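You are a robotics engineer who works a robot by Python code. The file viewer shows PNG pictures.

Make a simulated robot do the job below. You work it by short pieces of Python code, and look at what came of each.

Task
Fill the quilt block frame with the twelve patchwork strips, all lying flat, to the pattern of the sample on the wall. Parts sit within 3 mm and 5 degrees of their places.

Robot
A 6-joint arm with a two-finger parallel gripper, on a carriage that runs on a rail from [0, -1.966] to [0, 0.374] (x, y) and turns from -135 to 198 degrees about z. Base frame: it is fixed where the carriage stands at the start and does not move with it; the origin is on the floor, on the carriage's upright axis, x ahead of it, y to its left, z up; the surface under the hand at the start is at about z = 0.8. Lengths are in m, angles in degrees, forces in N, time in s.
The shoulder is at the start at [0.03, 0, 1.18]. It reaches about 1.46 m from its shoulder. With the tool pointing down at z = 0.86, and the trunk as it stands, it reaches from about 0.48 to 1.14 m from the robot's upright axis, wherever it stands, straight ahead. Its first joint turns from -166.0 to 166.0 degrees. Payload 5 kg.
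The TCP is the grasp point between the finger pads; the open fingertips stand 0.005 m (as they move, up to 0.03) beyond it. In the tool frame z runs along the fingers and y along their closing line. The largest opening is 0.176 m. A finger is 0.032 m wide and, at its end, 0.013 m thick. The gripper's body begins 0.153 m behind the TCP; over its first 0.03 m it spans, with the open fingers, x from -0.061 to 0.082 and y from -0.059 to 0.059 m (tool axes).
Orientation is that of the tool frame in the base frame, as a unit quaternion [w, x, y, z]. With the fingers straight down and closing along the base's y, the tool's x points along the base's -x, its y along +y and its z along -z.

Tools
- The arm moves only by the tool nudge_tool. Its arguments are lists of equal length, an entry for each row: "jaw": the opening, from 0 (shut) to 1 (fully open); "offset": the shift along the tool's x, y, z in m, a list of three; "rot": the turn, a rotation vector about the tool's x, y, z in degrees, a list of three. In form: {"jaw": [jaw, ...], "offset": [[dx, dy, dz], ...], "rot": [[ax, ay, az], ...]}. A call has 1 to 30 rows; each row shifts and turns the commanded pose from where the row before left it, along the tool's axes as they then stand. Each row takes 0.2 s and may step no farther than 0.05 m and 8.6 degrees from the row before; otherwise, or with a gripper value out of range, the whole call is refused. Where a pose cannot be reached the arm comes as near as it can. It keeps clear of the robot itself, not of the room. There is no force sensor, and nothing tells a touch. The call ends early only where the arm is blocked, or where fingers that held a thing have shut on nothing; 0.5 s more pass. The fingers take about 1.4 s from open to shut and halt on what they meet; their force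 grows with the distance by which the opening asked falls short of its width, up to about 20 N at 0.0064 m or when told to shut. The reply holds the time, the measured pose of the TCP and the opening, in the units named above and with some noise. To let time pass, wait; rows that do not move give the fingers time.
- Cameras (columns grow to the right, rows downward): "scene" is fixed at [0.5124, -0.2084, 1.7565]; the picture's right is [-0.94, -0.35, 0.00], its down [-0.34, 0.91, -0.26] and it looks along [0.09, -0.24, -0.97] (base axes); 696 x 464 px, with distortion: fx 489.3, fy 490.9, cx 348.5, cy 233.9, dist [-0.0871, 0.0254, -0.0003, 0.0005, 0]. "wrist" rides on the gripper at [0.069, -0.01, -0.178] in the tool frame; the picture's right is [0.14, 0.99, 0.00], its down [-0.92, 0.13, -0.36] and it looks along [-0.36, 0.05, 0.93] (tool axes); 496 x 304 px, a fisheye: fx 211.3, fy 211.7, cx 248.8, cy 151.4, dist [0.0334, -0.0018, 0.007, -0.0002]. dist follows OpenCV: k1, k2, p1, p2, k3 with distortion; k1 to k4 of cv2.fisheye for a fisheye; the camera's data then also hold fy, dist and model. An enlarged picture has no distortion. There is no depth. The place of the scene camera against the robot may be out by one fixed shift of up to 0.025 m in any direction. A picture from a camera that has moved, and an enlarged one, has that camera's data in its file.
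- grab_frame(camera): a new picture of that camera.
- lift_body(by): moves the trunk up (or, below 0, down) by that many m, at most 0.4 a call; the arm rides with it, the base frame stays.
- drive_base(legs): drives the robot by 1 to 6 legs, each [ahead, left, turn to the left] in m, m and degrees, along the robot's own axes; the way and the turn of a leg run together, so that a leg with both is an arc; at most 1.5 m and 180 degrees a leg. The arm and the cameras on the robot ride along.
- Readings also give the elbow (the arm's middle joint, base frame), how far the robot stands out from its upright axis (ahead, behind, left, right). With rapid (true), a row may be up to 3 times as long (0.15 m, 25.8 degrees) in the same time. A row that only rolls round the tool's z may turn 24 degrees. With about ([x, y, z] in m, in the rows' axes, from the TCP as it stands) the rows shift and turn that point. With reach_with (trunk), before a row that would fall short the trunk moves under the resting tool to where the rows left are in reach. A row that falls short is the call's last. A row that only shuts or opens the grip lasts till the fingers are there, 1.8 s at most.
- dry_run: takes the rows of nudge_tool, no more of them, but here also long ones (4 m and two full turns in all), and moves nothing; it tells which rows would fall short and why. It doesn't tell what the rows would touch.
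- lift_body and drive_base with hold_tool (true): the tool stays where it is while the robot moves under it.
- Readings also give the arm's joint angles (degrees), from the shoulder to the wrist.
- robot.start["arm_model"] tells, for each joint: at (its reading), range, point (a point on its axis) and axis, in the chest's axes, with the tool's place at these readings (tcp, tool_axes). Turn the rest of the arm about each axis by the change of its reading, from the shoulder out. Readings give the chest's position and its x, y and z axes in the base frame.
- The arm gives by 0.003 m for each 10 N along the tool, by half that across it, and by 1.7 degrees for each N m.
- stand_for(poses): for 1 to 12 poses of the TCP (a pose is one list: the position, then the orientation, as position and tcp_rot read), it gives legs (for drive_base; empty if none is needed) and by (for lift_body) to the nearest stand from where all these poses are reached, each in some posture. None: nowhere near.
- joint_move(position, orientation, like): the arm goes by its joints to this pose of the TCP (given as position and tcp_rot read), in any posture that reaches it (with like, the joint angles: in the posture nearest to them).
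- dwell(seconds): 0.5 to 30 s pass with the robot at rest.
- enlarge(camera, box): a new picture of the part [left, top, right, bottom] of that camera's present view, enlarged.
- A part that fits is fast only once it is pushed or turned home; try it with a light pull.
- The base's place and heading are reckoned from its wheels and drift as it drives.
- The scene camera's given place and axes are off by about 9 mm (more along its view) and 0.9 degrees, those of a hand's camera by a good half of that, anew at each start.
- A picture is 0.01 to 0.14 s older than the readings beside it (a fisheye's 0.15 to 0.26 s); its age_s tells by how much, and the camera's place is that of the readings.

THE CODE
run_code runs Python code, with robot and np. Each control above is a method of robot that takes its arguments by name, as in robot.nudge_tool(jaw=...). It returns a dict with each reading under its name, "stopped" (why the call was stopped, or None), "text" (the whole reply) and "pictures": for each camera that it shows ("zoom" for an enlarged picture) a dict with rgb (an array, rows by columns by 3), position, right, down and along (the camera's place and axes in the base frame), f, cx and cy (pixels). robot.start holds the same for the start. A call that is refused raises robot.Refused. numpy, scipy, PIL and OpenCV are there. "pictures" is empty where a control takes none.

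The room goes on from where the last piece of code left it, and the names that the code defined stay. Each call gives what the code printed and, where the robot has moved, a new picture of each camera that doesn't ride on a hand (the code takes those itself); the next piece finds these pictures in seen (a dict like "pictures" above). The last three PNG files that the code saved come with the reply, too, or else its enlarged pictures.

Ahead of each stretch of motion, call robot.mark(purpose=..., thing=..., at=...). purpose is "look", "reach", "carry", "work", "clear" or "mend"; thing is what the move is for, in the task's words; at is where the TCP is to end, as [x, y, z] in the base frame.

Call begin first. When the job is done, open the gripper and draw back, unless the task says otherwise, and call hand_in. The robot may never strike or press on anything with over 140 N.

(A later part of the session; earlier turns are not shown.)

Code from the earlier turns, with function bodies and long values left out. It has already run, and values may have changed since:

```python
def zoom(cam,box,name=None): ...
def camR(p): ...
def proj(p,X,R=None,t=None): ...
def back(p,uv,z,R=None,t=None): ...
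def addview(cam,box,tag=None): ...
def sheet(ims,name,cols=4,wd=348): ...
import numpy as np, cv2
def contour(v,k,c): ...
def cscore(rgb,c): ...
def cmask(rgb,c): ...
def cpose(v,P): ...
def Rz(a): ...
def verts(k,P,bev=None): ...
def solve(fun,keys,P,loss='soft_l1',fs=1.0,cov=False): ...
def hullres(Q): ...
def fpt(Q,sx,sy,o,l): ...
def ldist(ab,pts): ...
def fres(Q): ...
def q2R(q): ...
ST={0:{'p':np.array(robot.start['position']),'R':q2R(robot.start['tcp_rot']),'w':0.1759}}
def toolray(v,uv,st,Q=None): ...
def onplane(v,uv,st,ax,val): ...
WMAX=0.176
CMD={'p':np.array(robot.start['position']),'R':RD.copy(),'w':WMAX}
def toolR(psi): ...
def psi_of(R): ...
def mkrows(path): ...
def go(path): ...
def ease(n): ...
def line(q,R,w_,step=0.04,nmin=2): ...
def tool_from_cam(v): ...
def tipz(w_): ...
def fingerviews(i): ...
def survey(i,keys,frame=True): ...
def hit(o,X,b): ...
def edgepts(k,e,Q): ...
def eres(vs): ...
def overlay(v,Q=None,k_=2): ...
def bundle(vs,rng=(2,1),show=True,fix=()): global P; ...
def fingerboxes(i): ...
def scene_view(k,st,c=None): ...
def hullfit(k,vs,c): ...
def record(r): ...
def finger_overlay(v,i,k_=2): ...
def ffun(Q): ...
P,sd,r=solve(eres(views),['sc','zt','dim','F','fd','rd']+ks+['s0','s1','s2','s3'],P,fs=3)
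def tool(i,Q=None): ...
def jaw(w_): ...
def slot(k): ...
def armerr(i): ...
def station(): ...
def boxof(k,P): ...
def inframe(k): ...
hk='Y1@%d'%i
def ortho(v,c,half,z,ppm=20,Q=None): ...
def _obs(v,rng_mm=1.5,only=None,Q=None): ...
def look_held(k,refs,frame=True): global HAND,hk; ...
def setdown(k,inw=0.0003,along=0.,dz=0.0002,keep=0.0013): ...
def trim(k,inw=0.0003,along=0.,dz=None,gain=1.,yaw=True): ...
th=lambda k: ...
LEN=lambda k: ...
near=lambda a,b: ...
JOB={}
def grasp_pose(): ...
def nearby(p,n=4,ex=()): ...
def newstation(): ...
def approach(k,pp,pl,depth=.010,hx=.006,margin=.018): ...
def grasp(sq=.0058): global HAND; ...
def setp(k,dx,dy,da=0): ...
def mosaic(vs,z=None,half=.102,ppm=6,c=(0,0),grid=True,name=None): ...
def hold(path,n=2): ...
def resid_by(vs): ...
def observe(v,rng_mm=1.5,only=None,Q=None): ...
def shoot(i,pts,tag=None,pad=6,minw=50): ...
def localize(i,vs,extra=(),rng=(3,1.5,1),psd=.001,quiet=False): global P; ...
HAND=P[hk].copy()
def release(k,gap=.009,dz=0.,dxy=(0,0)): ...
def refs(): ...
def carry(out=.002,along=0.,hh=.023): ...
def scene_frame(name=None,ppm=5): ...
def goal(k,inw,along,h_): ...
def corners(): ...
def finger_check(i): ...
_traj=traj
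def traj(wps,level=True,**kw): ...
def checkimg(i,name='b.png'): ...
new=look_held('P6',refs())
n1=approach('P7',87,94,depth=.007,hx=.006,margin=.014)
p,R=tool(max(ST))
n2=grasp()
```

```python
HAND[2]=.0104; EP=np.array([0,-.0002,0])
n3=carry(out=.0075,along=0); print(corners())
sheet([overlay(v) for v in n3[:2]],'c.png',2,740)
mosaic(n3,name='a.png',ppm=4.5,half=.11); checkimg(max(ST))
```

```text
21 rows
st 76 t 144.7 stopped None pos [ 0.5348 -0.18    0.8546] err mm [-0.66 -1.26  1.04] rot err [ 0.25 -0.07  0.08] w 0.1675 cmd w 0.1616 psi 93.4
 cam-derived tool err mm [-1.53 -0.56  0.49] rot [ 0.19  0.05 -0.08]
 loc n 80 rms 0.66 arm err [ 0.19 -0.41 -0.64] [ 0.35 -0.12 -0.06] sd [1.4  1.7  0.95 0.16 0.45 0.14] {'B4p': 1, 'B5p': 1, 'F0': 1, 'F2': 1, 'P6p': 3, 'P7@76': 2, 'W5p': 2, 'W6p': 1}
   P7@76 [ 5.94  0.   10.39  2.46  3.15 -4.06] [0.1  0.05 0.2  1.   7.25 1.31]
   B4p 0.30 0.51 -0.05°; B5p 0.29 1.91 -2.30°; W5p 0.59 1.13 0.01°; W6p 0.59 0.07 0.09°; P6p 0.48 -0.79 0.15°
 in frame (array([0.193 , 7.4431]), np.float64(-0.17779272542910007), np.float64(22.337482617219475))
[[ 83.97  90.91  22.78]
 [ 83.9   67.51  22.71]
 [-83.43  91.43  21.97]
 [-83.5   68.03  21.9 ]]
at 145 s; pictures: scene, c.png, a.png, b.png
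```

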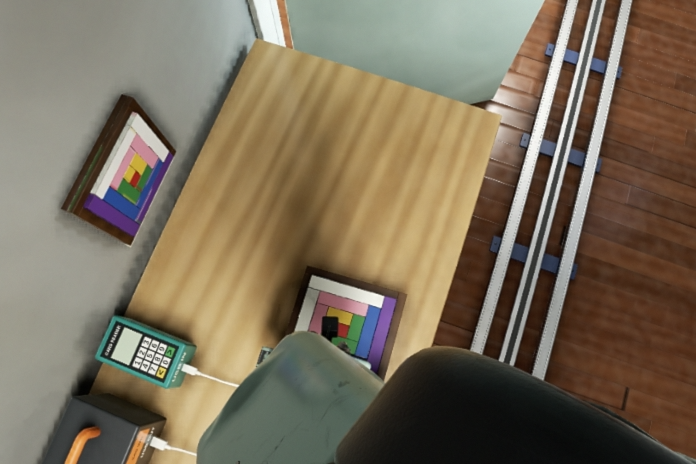

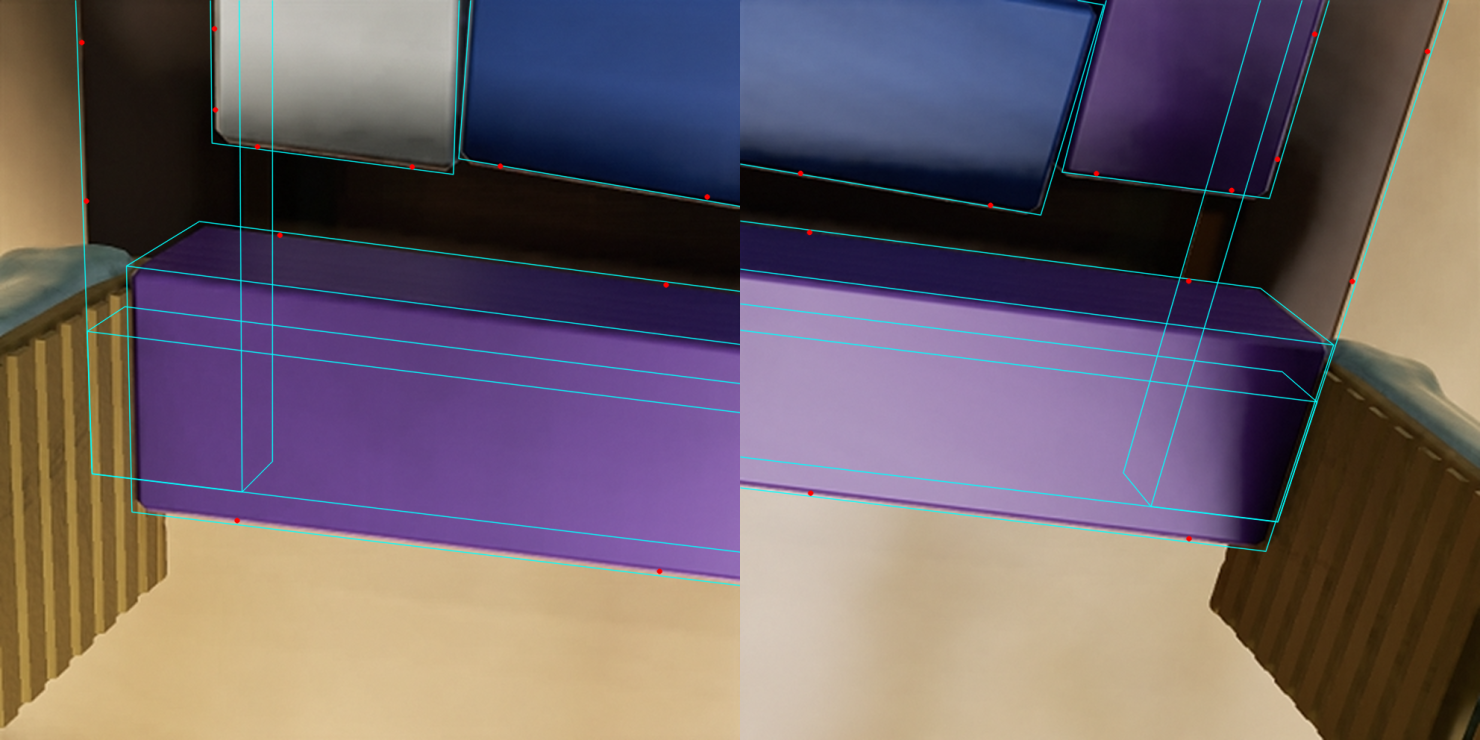

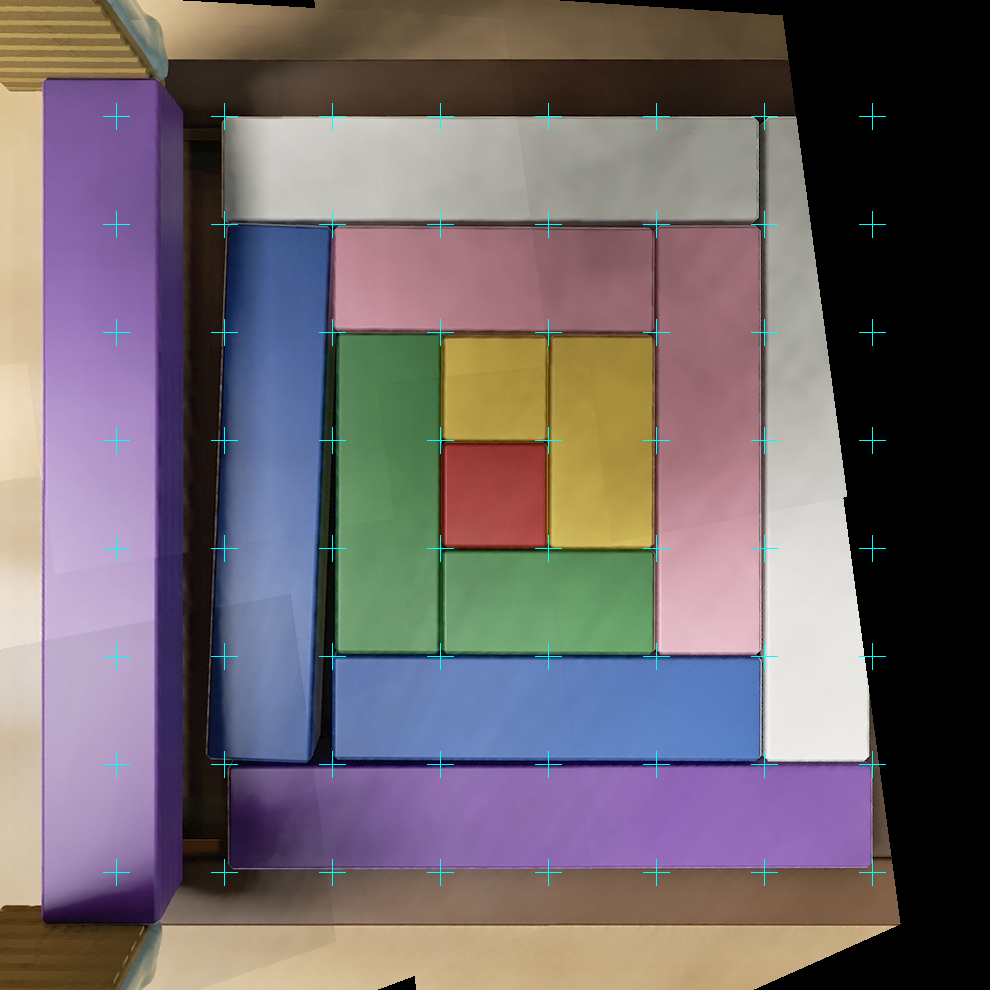

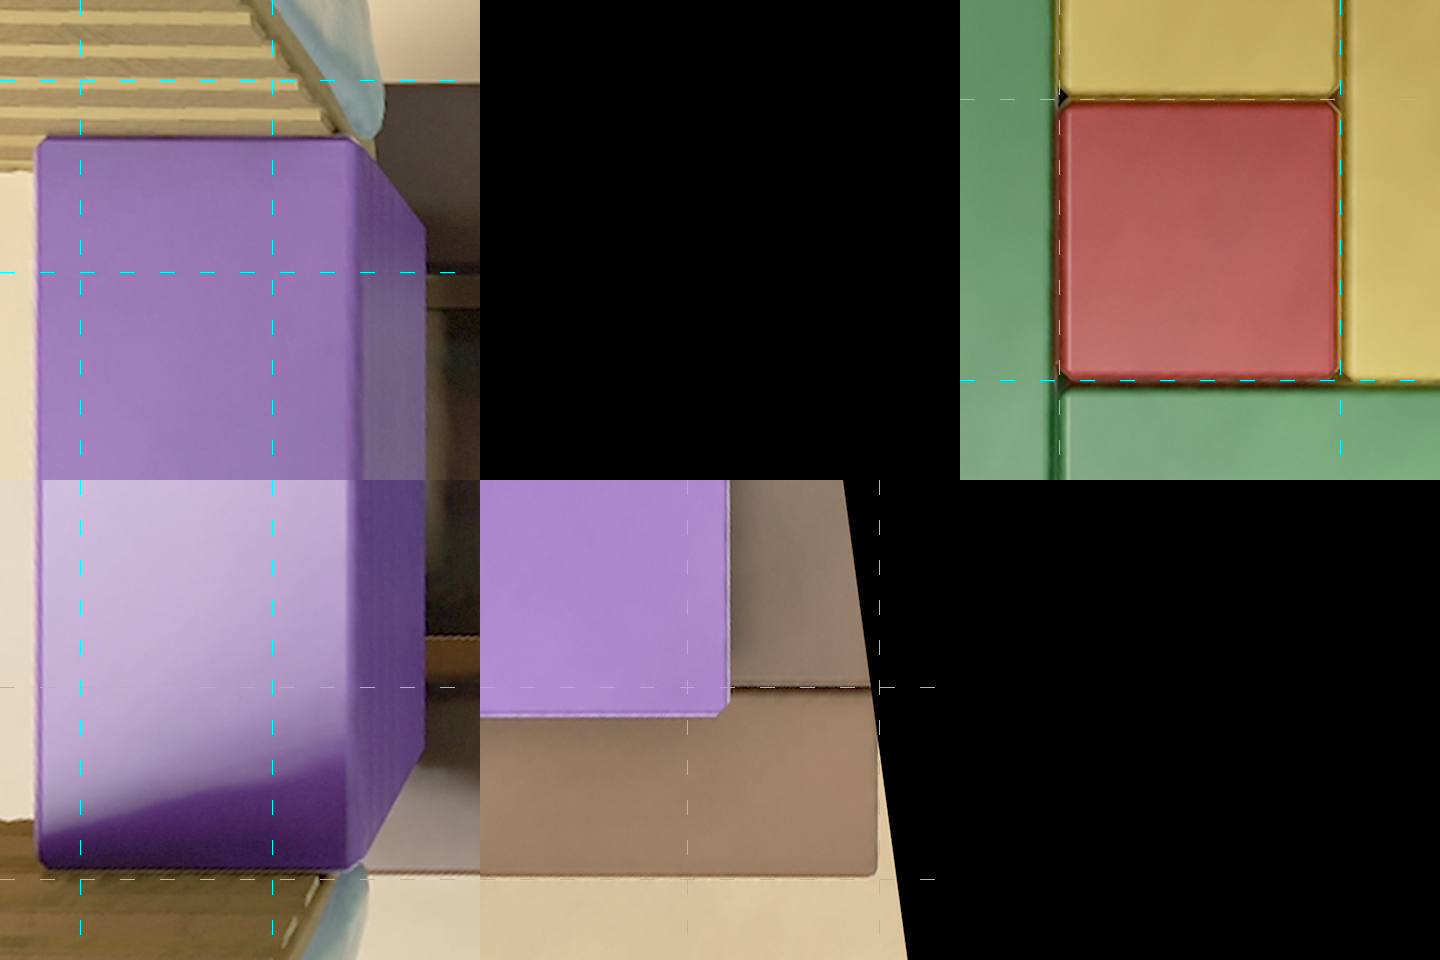

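```python
P[hk][2]=.011; HAND=P[hk].copy()
ps=psi_of(CMD['R'])-inframe(hk)[1]
robot.mark(purpose='mend',thing=th('B5'),at=goal('P7',.0006,0,.013).tolist())
go(hold(traj([[*goal('P7',-.007,0,.0135),ps],[*goal('P7',.0006,0.0002,.013)]],rad=.003,vmax=.02,v1=.005)))
setp('B5',.3,-.6); setp('W5',.5,0); setp('B4',.6,-.3)
new=look_held('P7',refs()); print(corners())
sheet([overlay(v) for v in new[:2]],'c.png',2,740)
mosaic(new,name='a.png',ppm=4.5,half=.11); checkimg(max(ST))
```

```text
st 77 t 146.2 stopped None pos [ 0.5363 -0.1881  0.8461] err mm [ 0.32 -1.33  1.27] rot err [ 0.16  0.   -0.26] w 0.1675 cmd w 0.1616 psi 93.24
 cam-derived tool err mm [-2.32 -0.73 -1.27] rot [ 0.19  0.12 -0.31]
 loc n 54 rms 0.22 arm err [ 0.95 -0.3  -0.61] [ 0.36 -0.14 -0.23] sd [1.39 1.55 0.82 0.12 0.13 0.13] {'F0': 1, 'F1': 1, 'F2': 1, 'P6p': 2, 'P7@77': 1, 'W5p': 1, 'W6p': 2}
   P7@77 [ 5.66  0.   11.    2.46  3.16 -3.15] [0.14 0.05 0.2  1.   8.   1.91]
   W5p 0.44 0.00 -0.02°; W6p 0.61 0.24 -0.01°; P6p 0.58 -0.18 0.21°
 in frame (array([ 0.978 , -0.2628]), np.float64(-0.22584907815743804), np.float64(13.032737414934394))
[[ 84.77  83.13  13.51]
 [ 84.68  59.73  13.44]
 [-82.63  83.79  12.62]
 [-82.72  60.39  12.55]]
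at 146 s; pictures: scene, c.png, a.png, b.png
```

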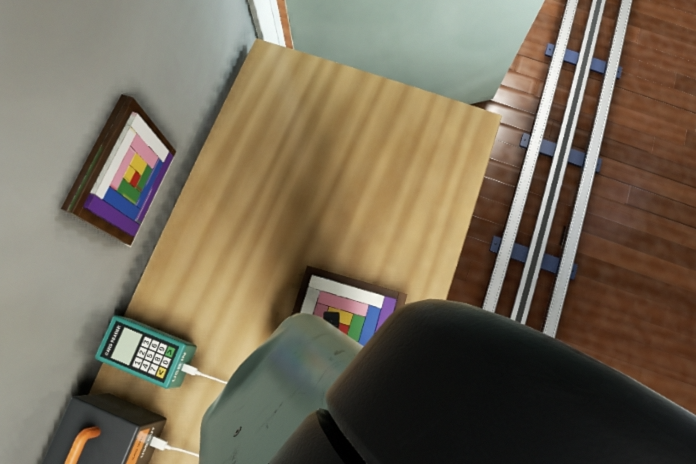

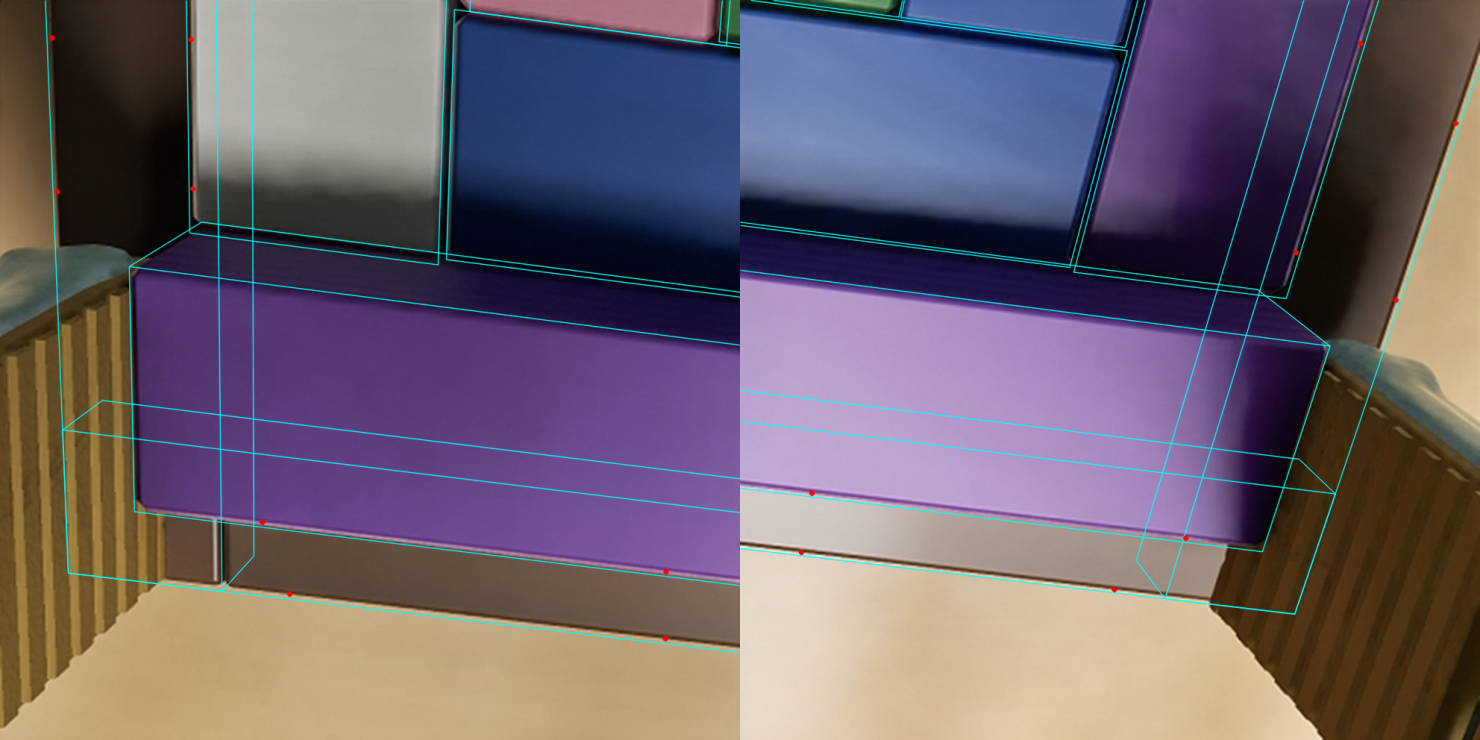

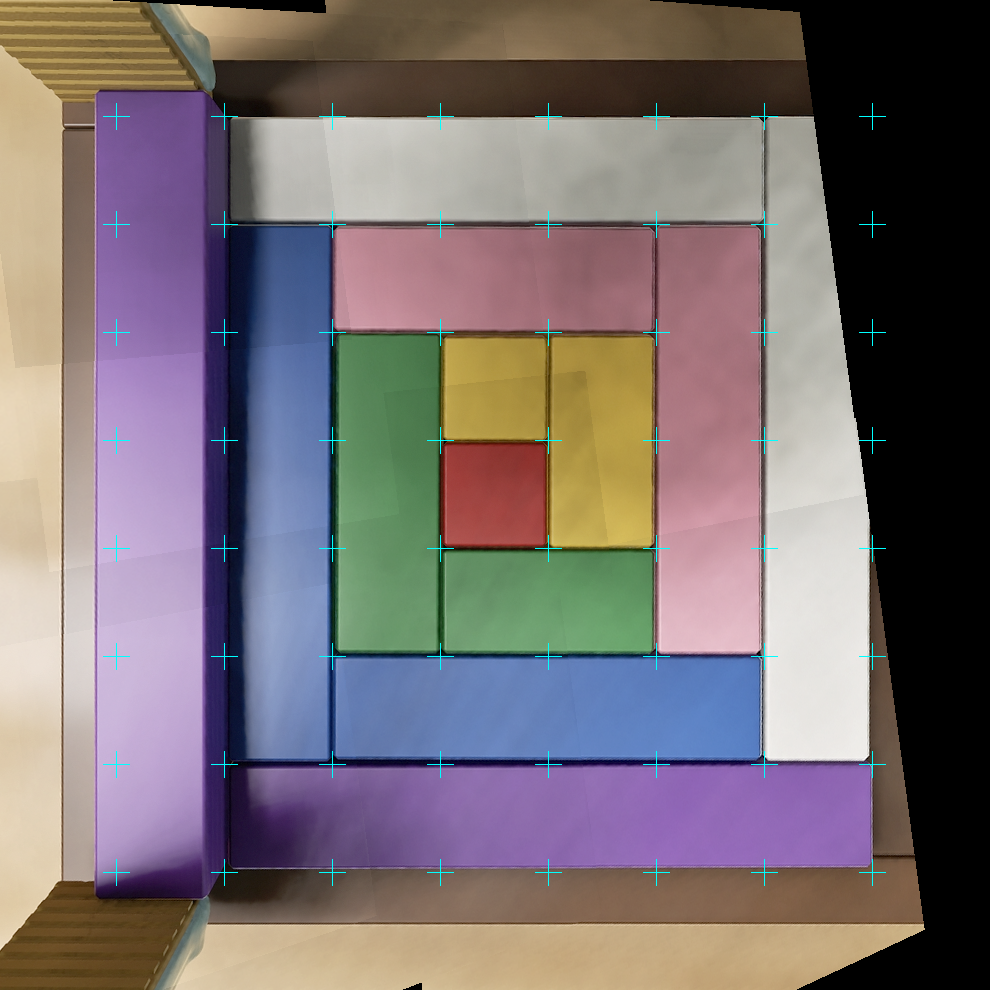

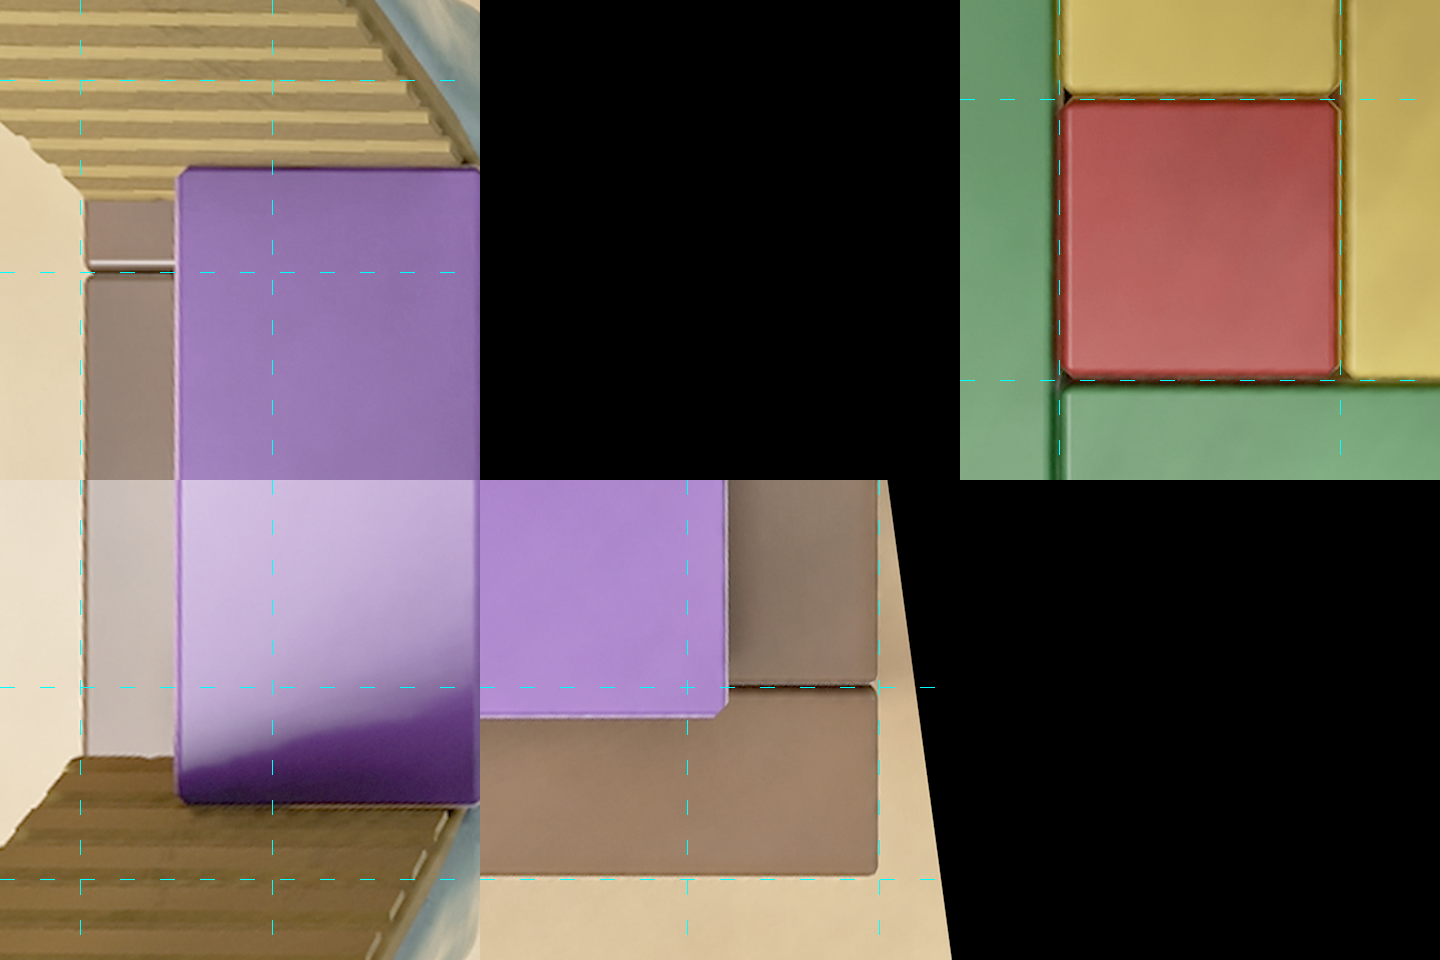

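```python
ps=psi_of(CMD['R'])+.15; CMD['psi']=psi_of(CMD['R'])
robot.mark(purpose='carry',thing=th('P7'),at=goal('P7',.0003,0,0).tolist())
tv=(Rz(P['F'][2])@[0,-1.,0])[:2]
go(hold(traj([[*goal('P7',.0007,.001,.0103),ps,CMD['w'],*tv],[*goal('P7',.0007,-.0008,.0099)]],rad=.0006,vmax=.006,v0=.004,v1=.004))); CMD['psi']=ps
new=look_held('P7',refs()); print(corners())
sheet([overlay(v) for v in new[:2]],'c.png',2,740)
```

```text
st 78 t 147.5 stopped None pos [ 0.5352 -0.1879  0.8413] err mm [ 0.96 -0.58 -0.4 ] rot err [ 0.12  0.36 -0.17] w 0.1675 cmd w 0.1616 psi 93.49
 cam-derived tool err mm [ 1.22 -0.43  0.18] rot [ 0.2   0.38 -0.12]
 loc n 54 rms 0.24 arm err [ 1.88 -0.15 -0.07] [ 0.36  0.18 -0.23] sd [1.41 1.54 0.84 0.12 0.12 0.13] {'F0': 1, 'F1': 1, 'F2': 1, 'P6p': 2, 'P7@78': 1, 'W5p': 1, 'W6p': 2}
   P7@78 [ 5.68 -0.   11.    2.46  3.16 -3.28] [0.14 0.05 0.2  1.   8.   1.88]
   W5p 0.39 0.00 -0.04°; W6p 0.58 -0.33 0.05°; P6p 0.54 -0.35 0.29°
 in frame (array([ 0.2829, -0.6271]), np.float64(-0.07713707354227495), np.float64(10.42957056082362))
[[ 84.14  82.99  11.91]
 [ 84.11  59.59  11.84]
 [-83.23  83.22   9.02]
 [-83.26  59.82   8.95]]
at 148 s; pictures: scene, c.png
```

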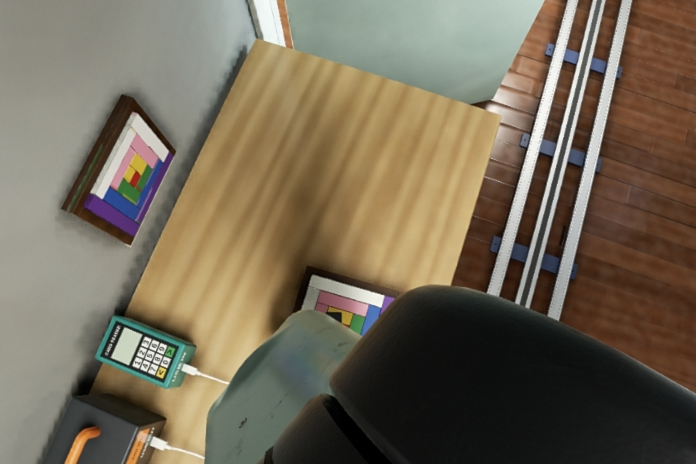

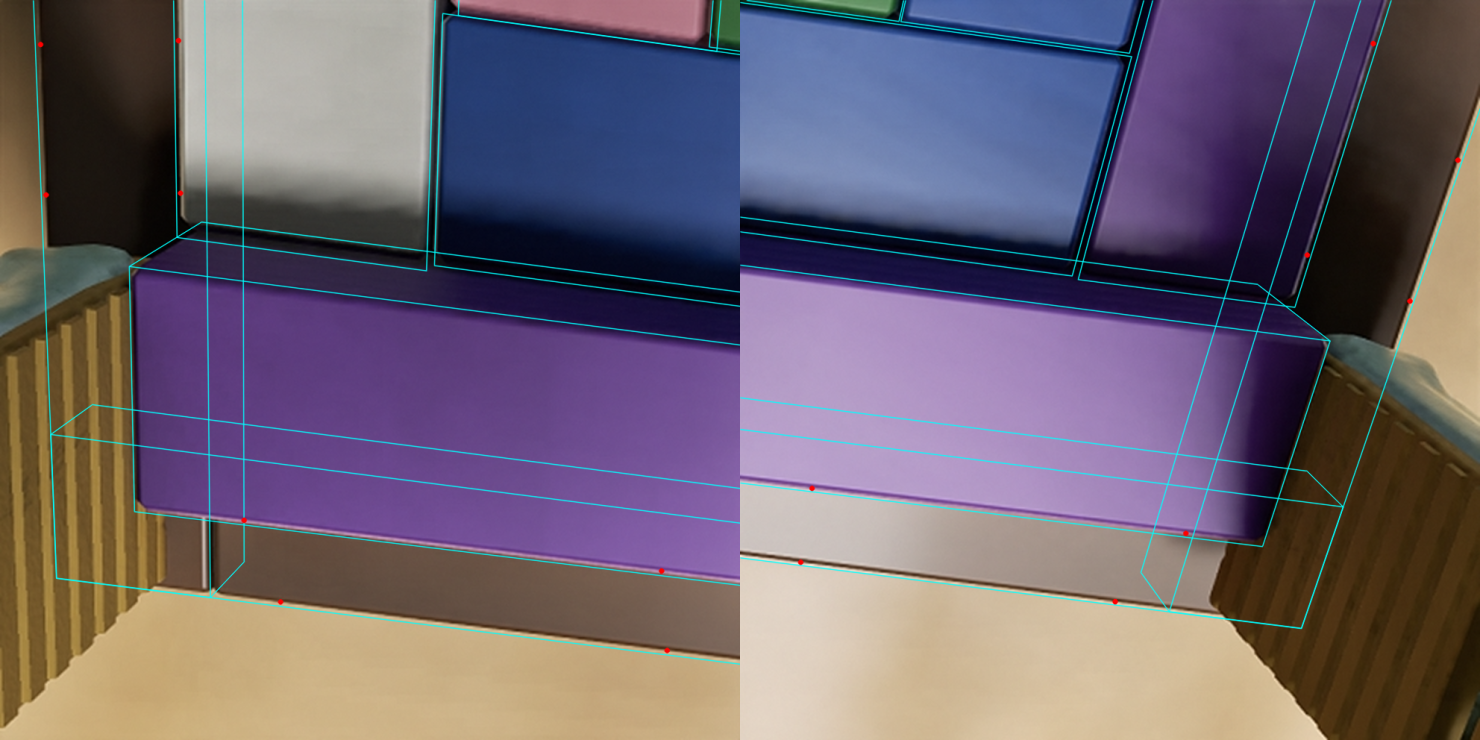

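```python
go(hold(traj([[*goal('P7',.0006,-.0005,.0092),ps,CMD['w'],*tv],[*goal('P7',.0005,-.0005,.006),ps,CMD['w'],*(tv*.6)],[*goal('P7',.0003,0,.0002),ps,CMD['w'],0,.1]],rad=.001,vmax=.012,v0=.004,v1=.005)))
new=look_held('P7',refs()); print(corners())
sheet([overlay(v) for v in new[:2]],'c.png',2,740)
mosaic(new,name='a.png',ppm=4.5,half=.11);
```

```text
st 79 t 149.0 stopped None pos [ 0.5345 -0.1884  0.8332] err mm [ 0.56 -1.39  1.73] rot err [-0.   -0.1  -0.09] w 0.1675 cmd w 0.1616 psi 93.56
 cam-derived tool err mm [-1.47 -0.29  0.65] rot [ 0.   -0.04  0.05]
 loc n 52 rms 0.30 arm err [ 1.55 -0.15  0.58] [ 0.18 -0.24 -0.1 ] sd [1.46 1.55 0.92 0.12 0.13 0.16] {'F0': 1, 'F1': 1, 'F2': 1, 'P6p': 2, 'P7@79': 1, 'W5p': 1, 'W6p': 2}
   P7@79 [ 5.64  0.   11.    2.46  3.17 -3.86] [0.14 0.05 0.2  1.   8.   1.93]
   W5p 0.33 -0.00 0.05°; W6p 0.64 -0.30 0.05°; P6p 0.69 -0.35 0.18°
 in frame (array([-0.4503, -0.2779]), np.float64(0.09391705484617319), np.float64(0.8741396047540327))
[[ 83.28  83.56   1.3 ]
 [ 83.31  60.16   1.3 ]
 [-84.12  83.28   0.45]
 [-84.08  59.88   0.45]]
at 149 s; pictures: scene, c.png, a.png
```

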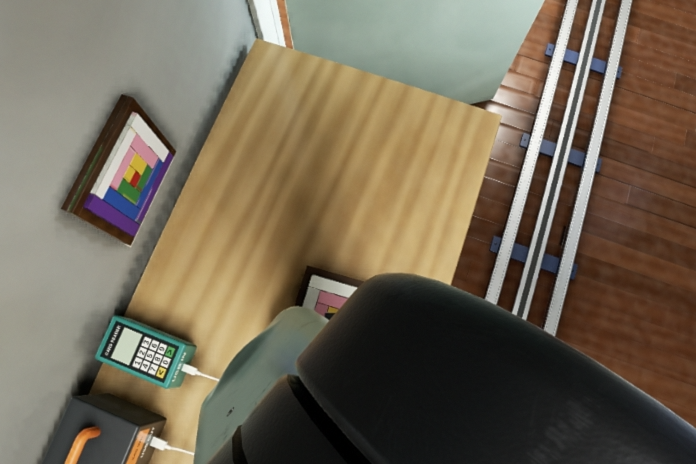

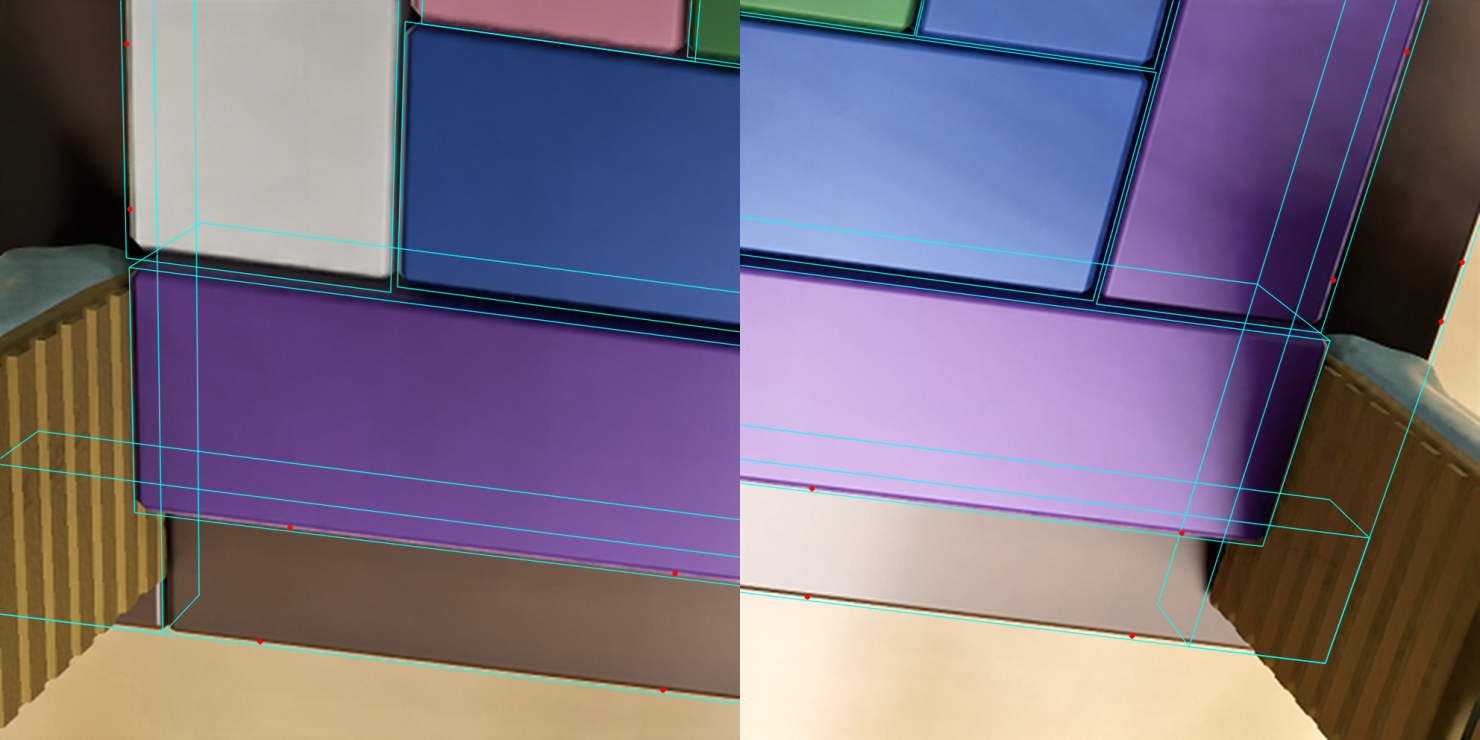

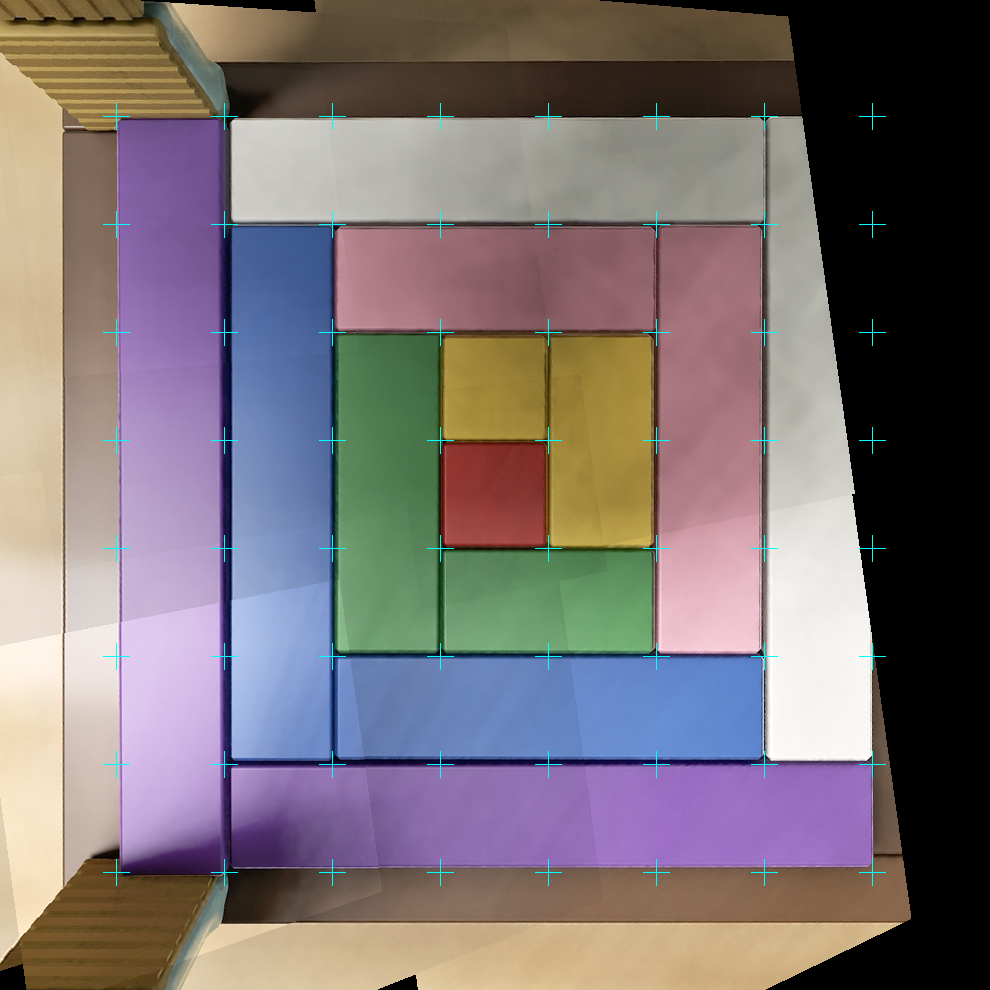

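```python
release('P7',dz=-.0004); c=CMD['p']; CMD.pop('psi')
robot.mark(purpose='clear',thing='quilt block frame',at=[0.51,-0.09,0.99])
go(hold(_traj([[c[0],c[1],.91],[0.51,-0.09,0.99,psi_of(CMD['R']),WMAX,0,0]],rad=.04,v1=.03)))
sv=scene_frame('a.png',5)
i=newstation(); new=survey(i,['P7p','R1'],True); localize(i,new)
mosaic(new,name='b.png',ppm=5)
zs2=zoom('scene',[50,85,200,255]); zs2['cam']='scene'
n=600; Y,Z=np.meshgrid(np.linspace(-.24,-.49,n),np.linspace(1.16,.91,n)); uv=proj(zs2,np.c_[np.full(n*n,.925),Y.ravel(),Z.ravel()],*cpose(zs2,P)).astype(np.float32)
sheet([cv2.remap(zs2['rgb'],uv[:,0].reshape(n,n),uv[:,1].reshape(n,n),cv2.INTER_CUBIC),mosaic(sv,grid=False,ppm=3)],'c.png',2,600)
```

```text
st 80 t 149.9 stopped None pos [ 0.5343 -0.1874  0.8315] err mm [ 0.36 -0.39  0.43] rot err [-0.   -0.1  -0.09] w 0.1761 cmd w 0.176 psi 93.56
st 81 t 152.4 stopped None pos [ 0.5104 -0.0905  0.9903] err mm [ 0.4 -0.5  0.3] rot err [-0.08 -0.08 -0.09] w 0.1761 cmd w 0.176 psi 93.56
 cam-derived tool err mm [-1.38 -1.53 -0.58] rot [-0.07  0.02  0.01]
 loc n 22 rms 0.34 arm err [ 1.03 -1.37  0.21] [ 0.1  -0.24  0.  ] sd [1.65 1.65 1.42 0.39 1.   0.32] {'F0': 1, 'F2': 1, 'P6p': 1, 'P7p': 2, 'W5p': 1}
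   W5p 0.40 0.00 0.06°; P6p 0.58 -0.35 0.28°; P7p -0.62 -0.28 0.12°
at 152 s; pictures: scene, a.png, b.png, c.png
```

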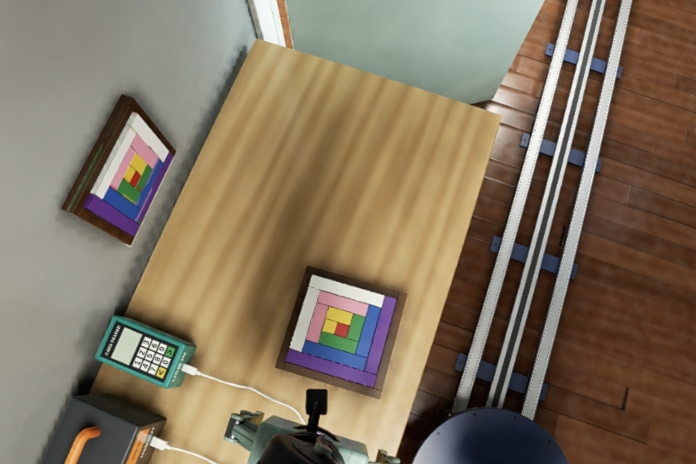

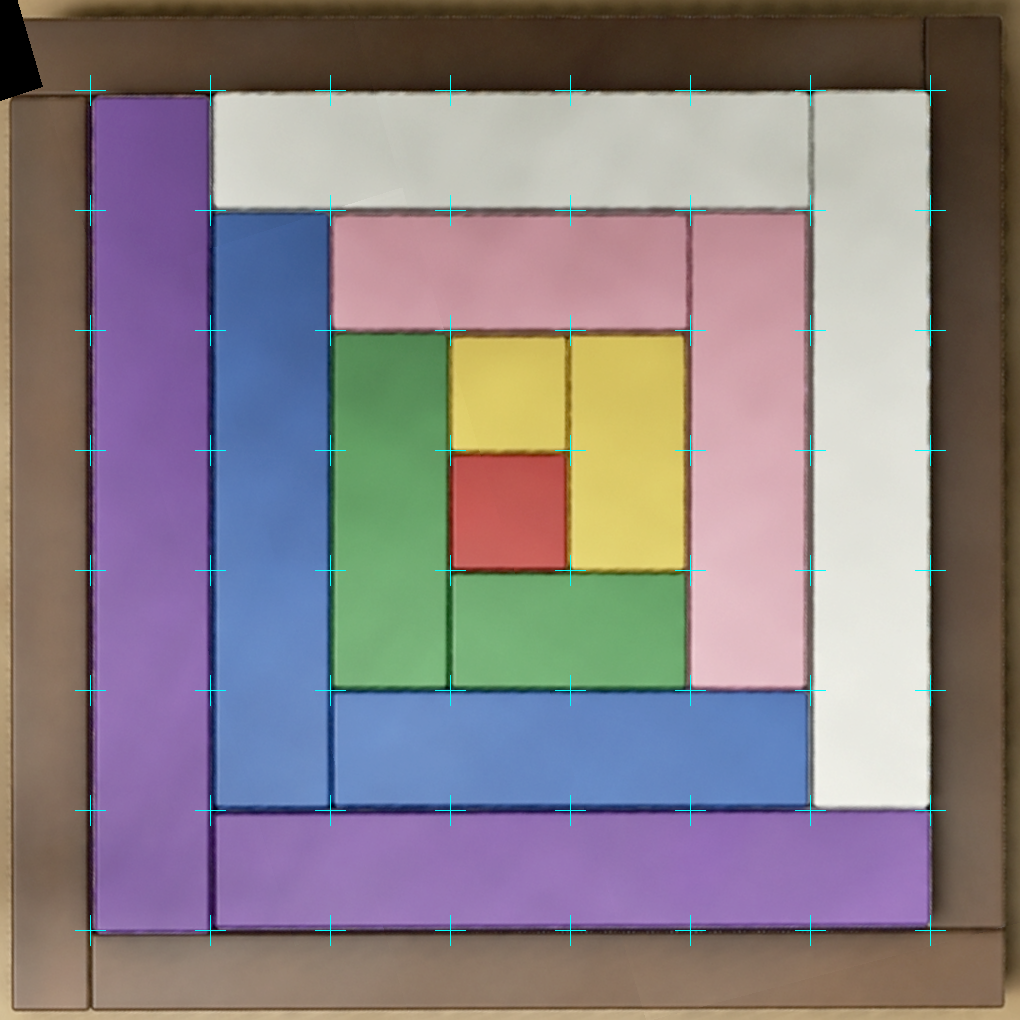

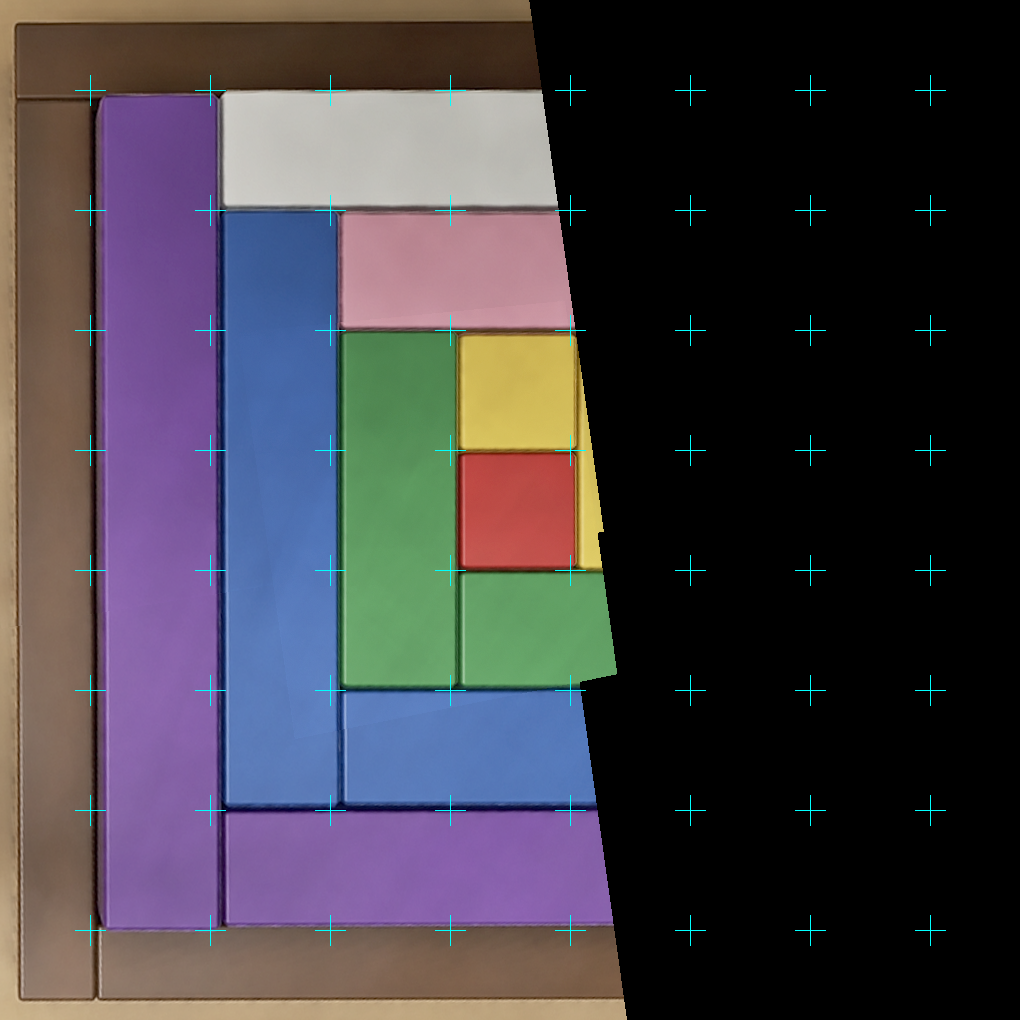

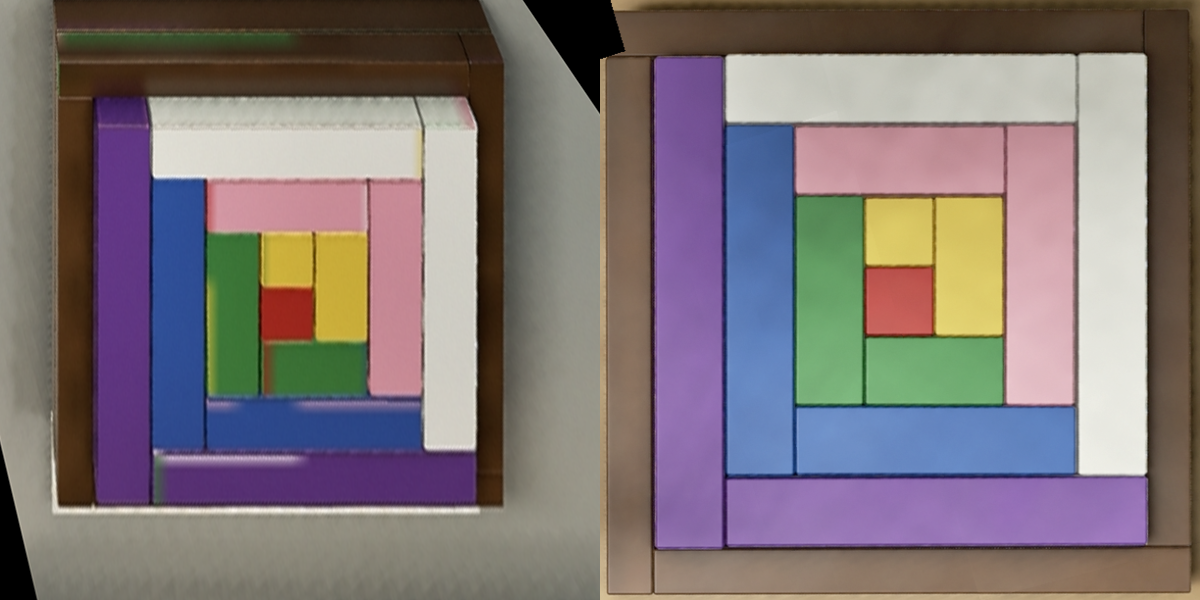

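Request:
hand_in()

```text
Handed in.
```

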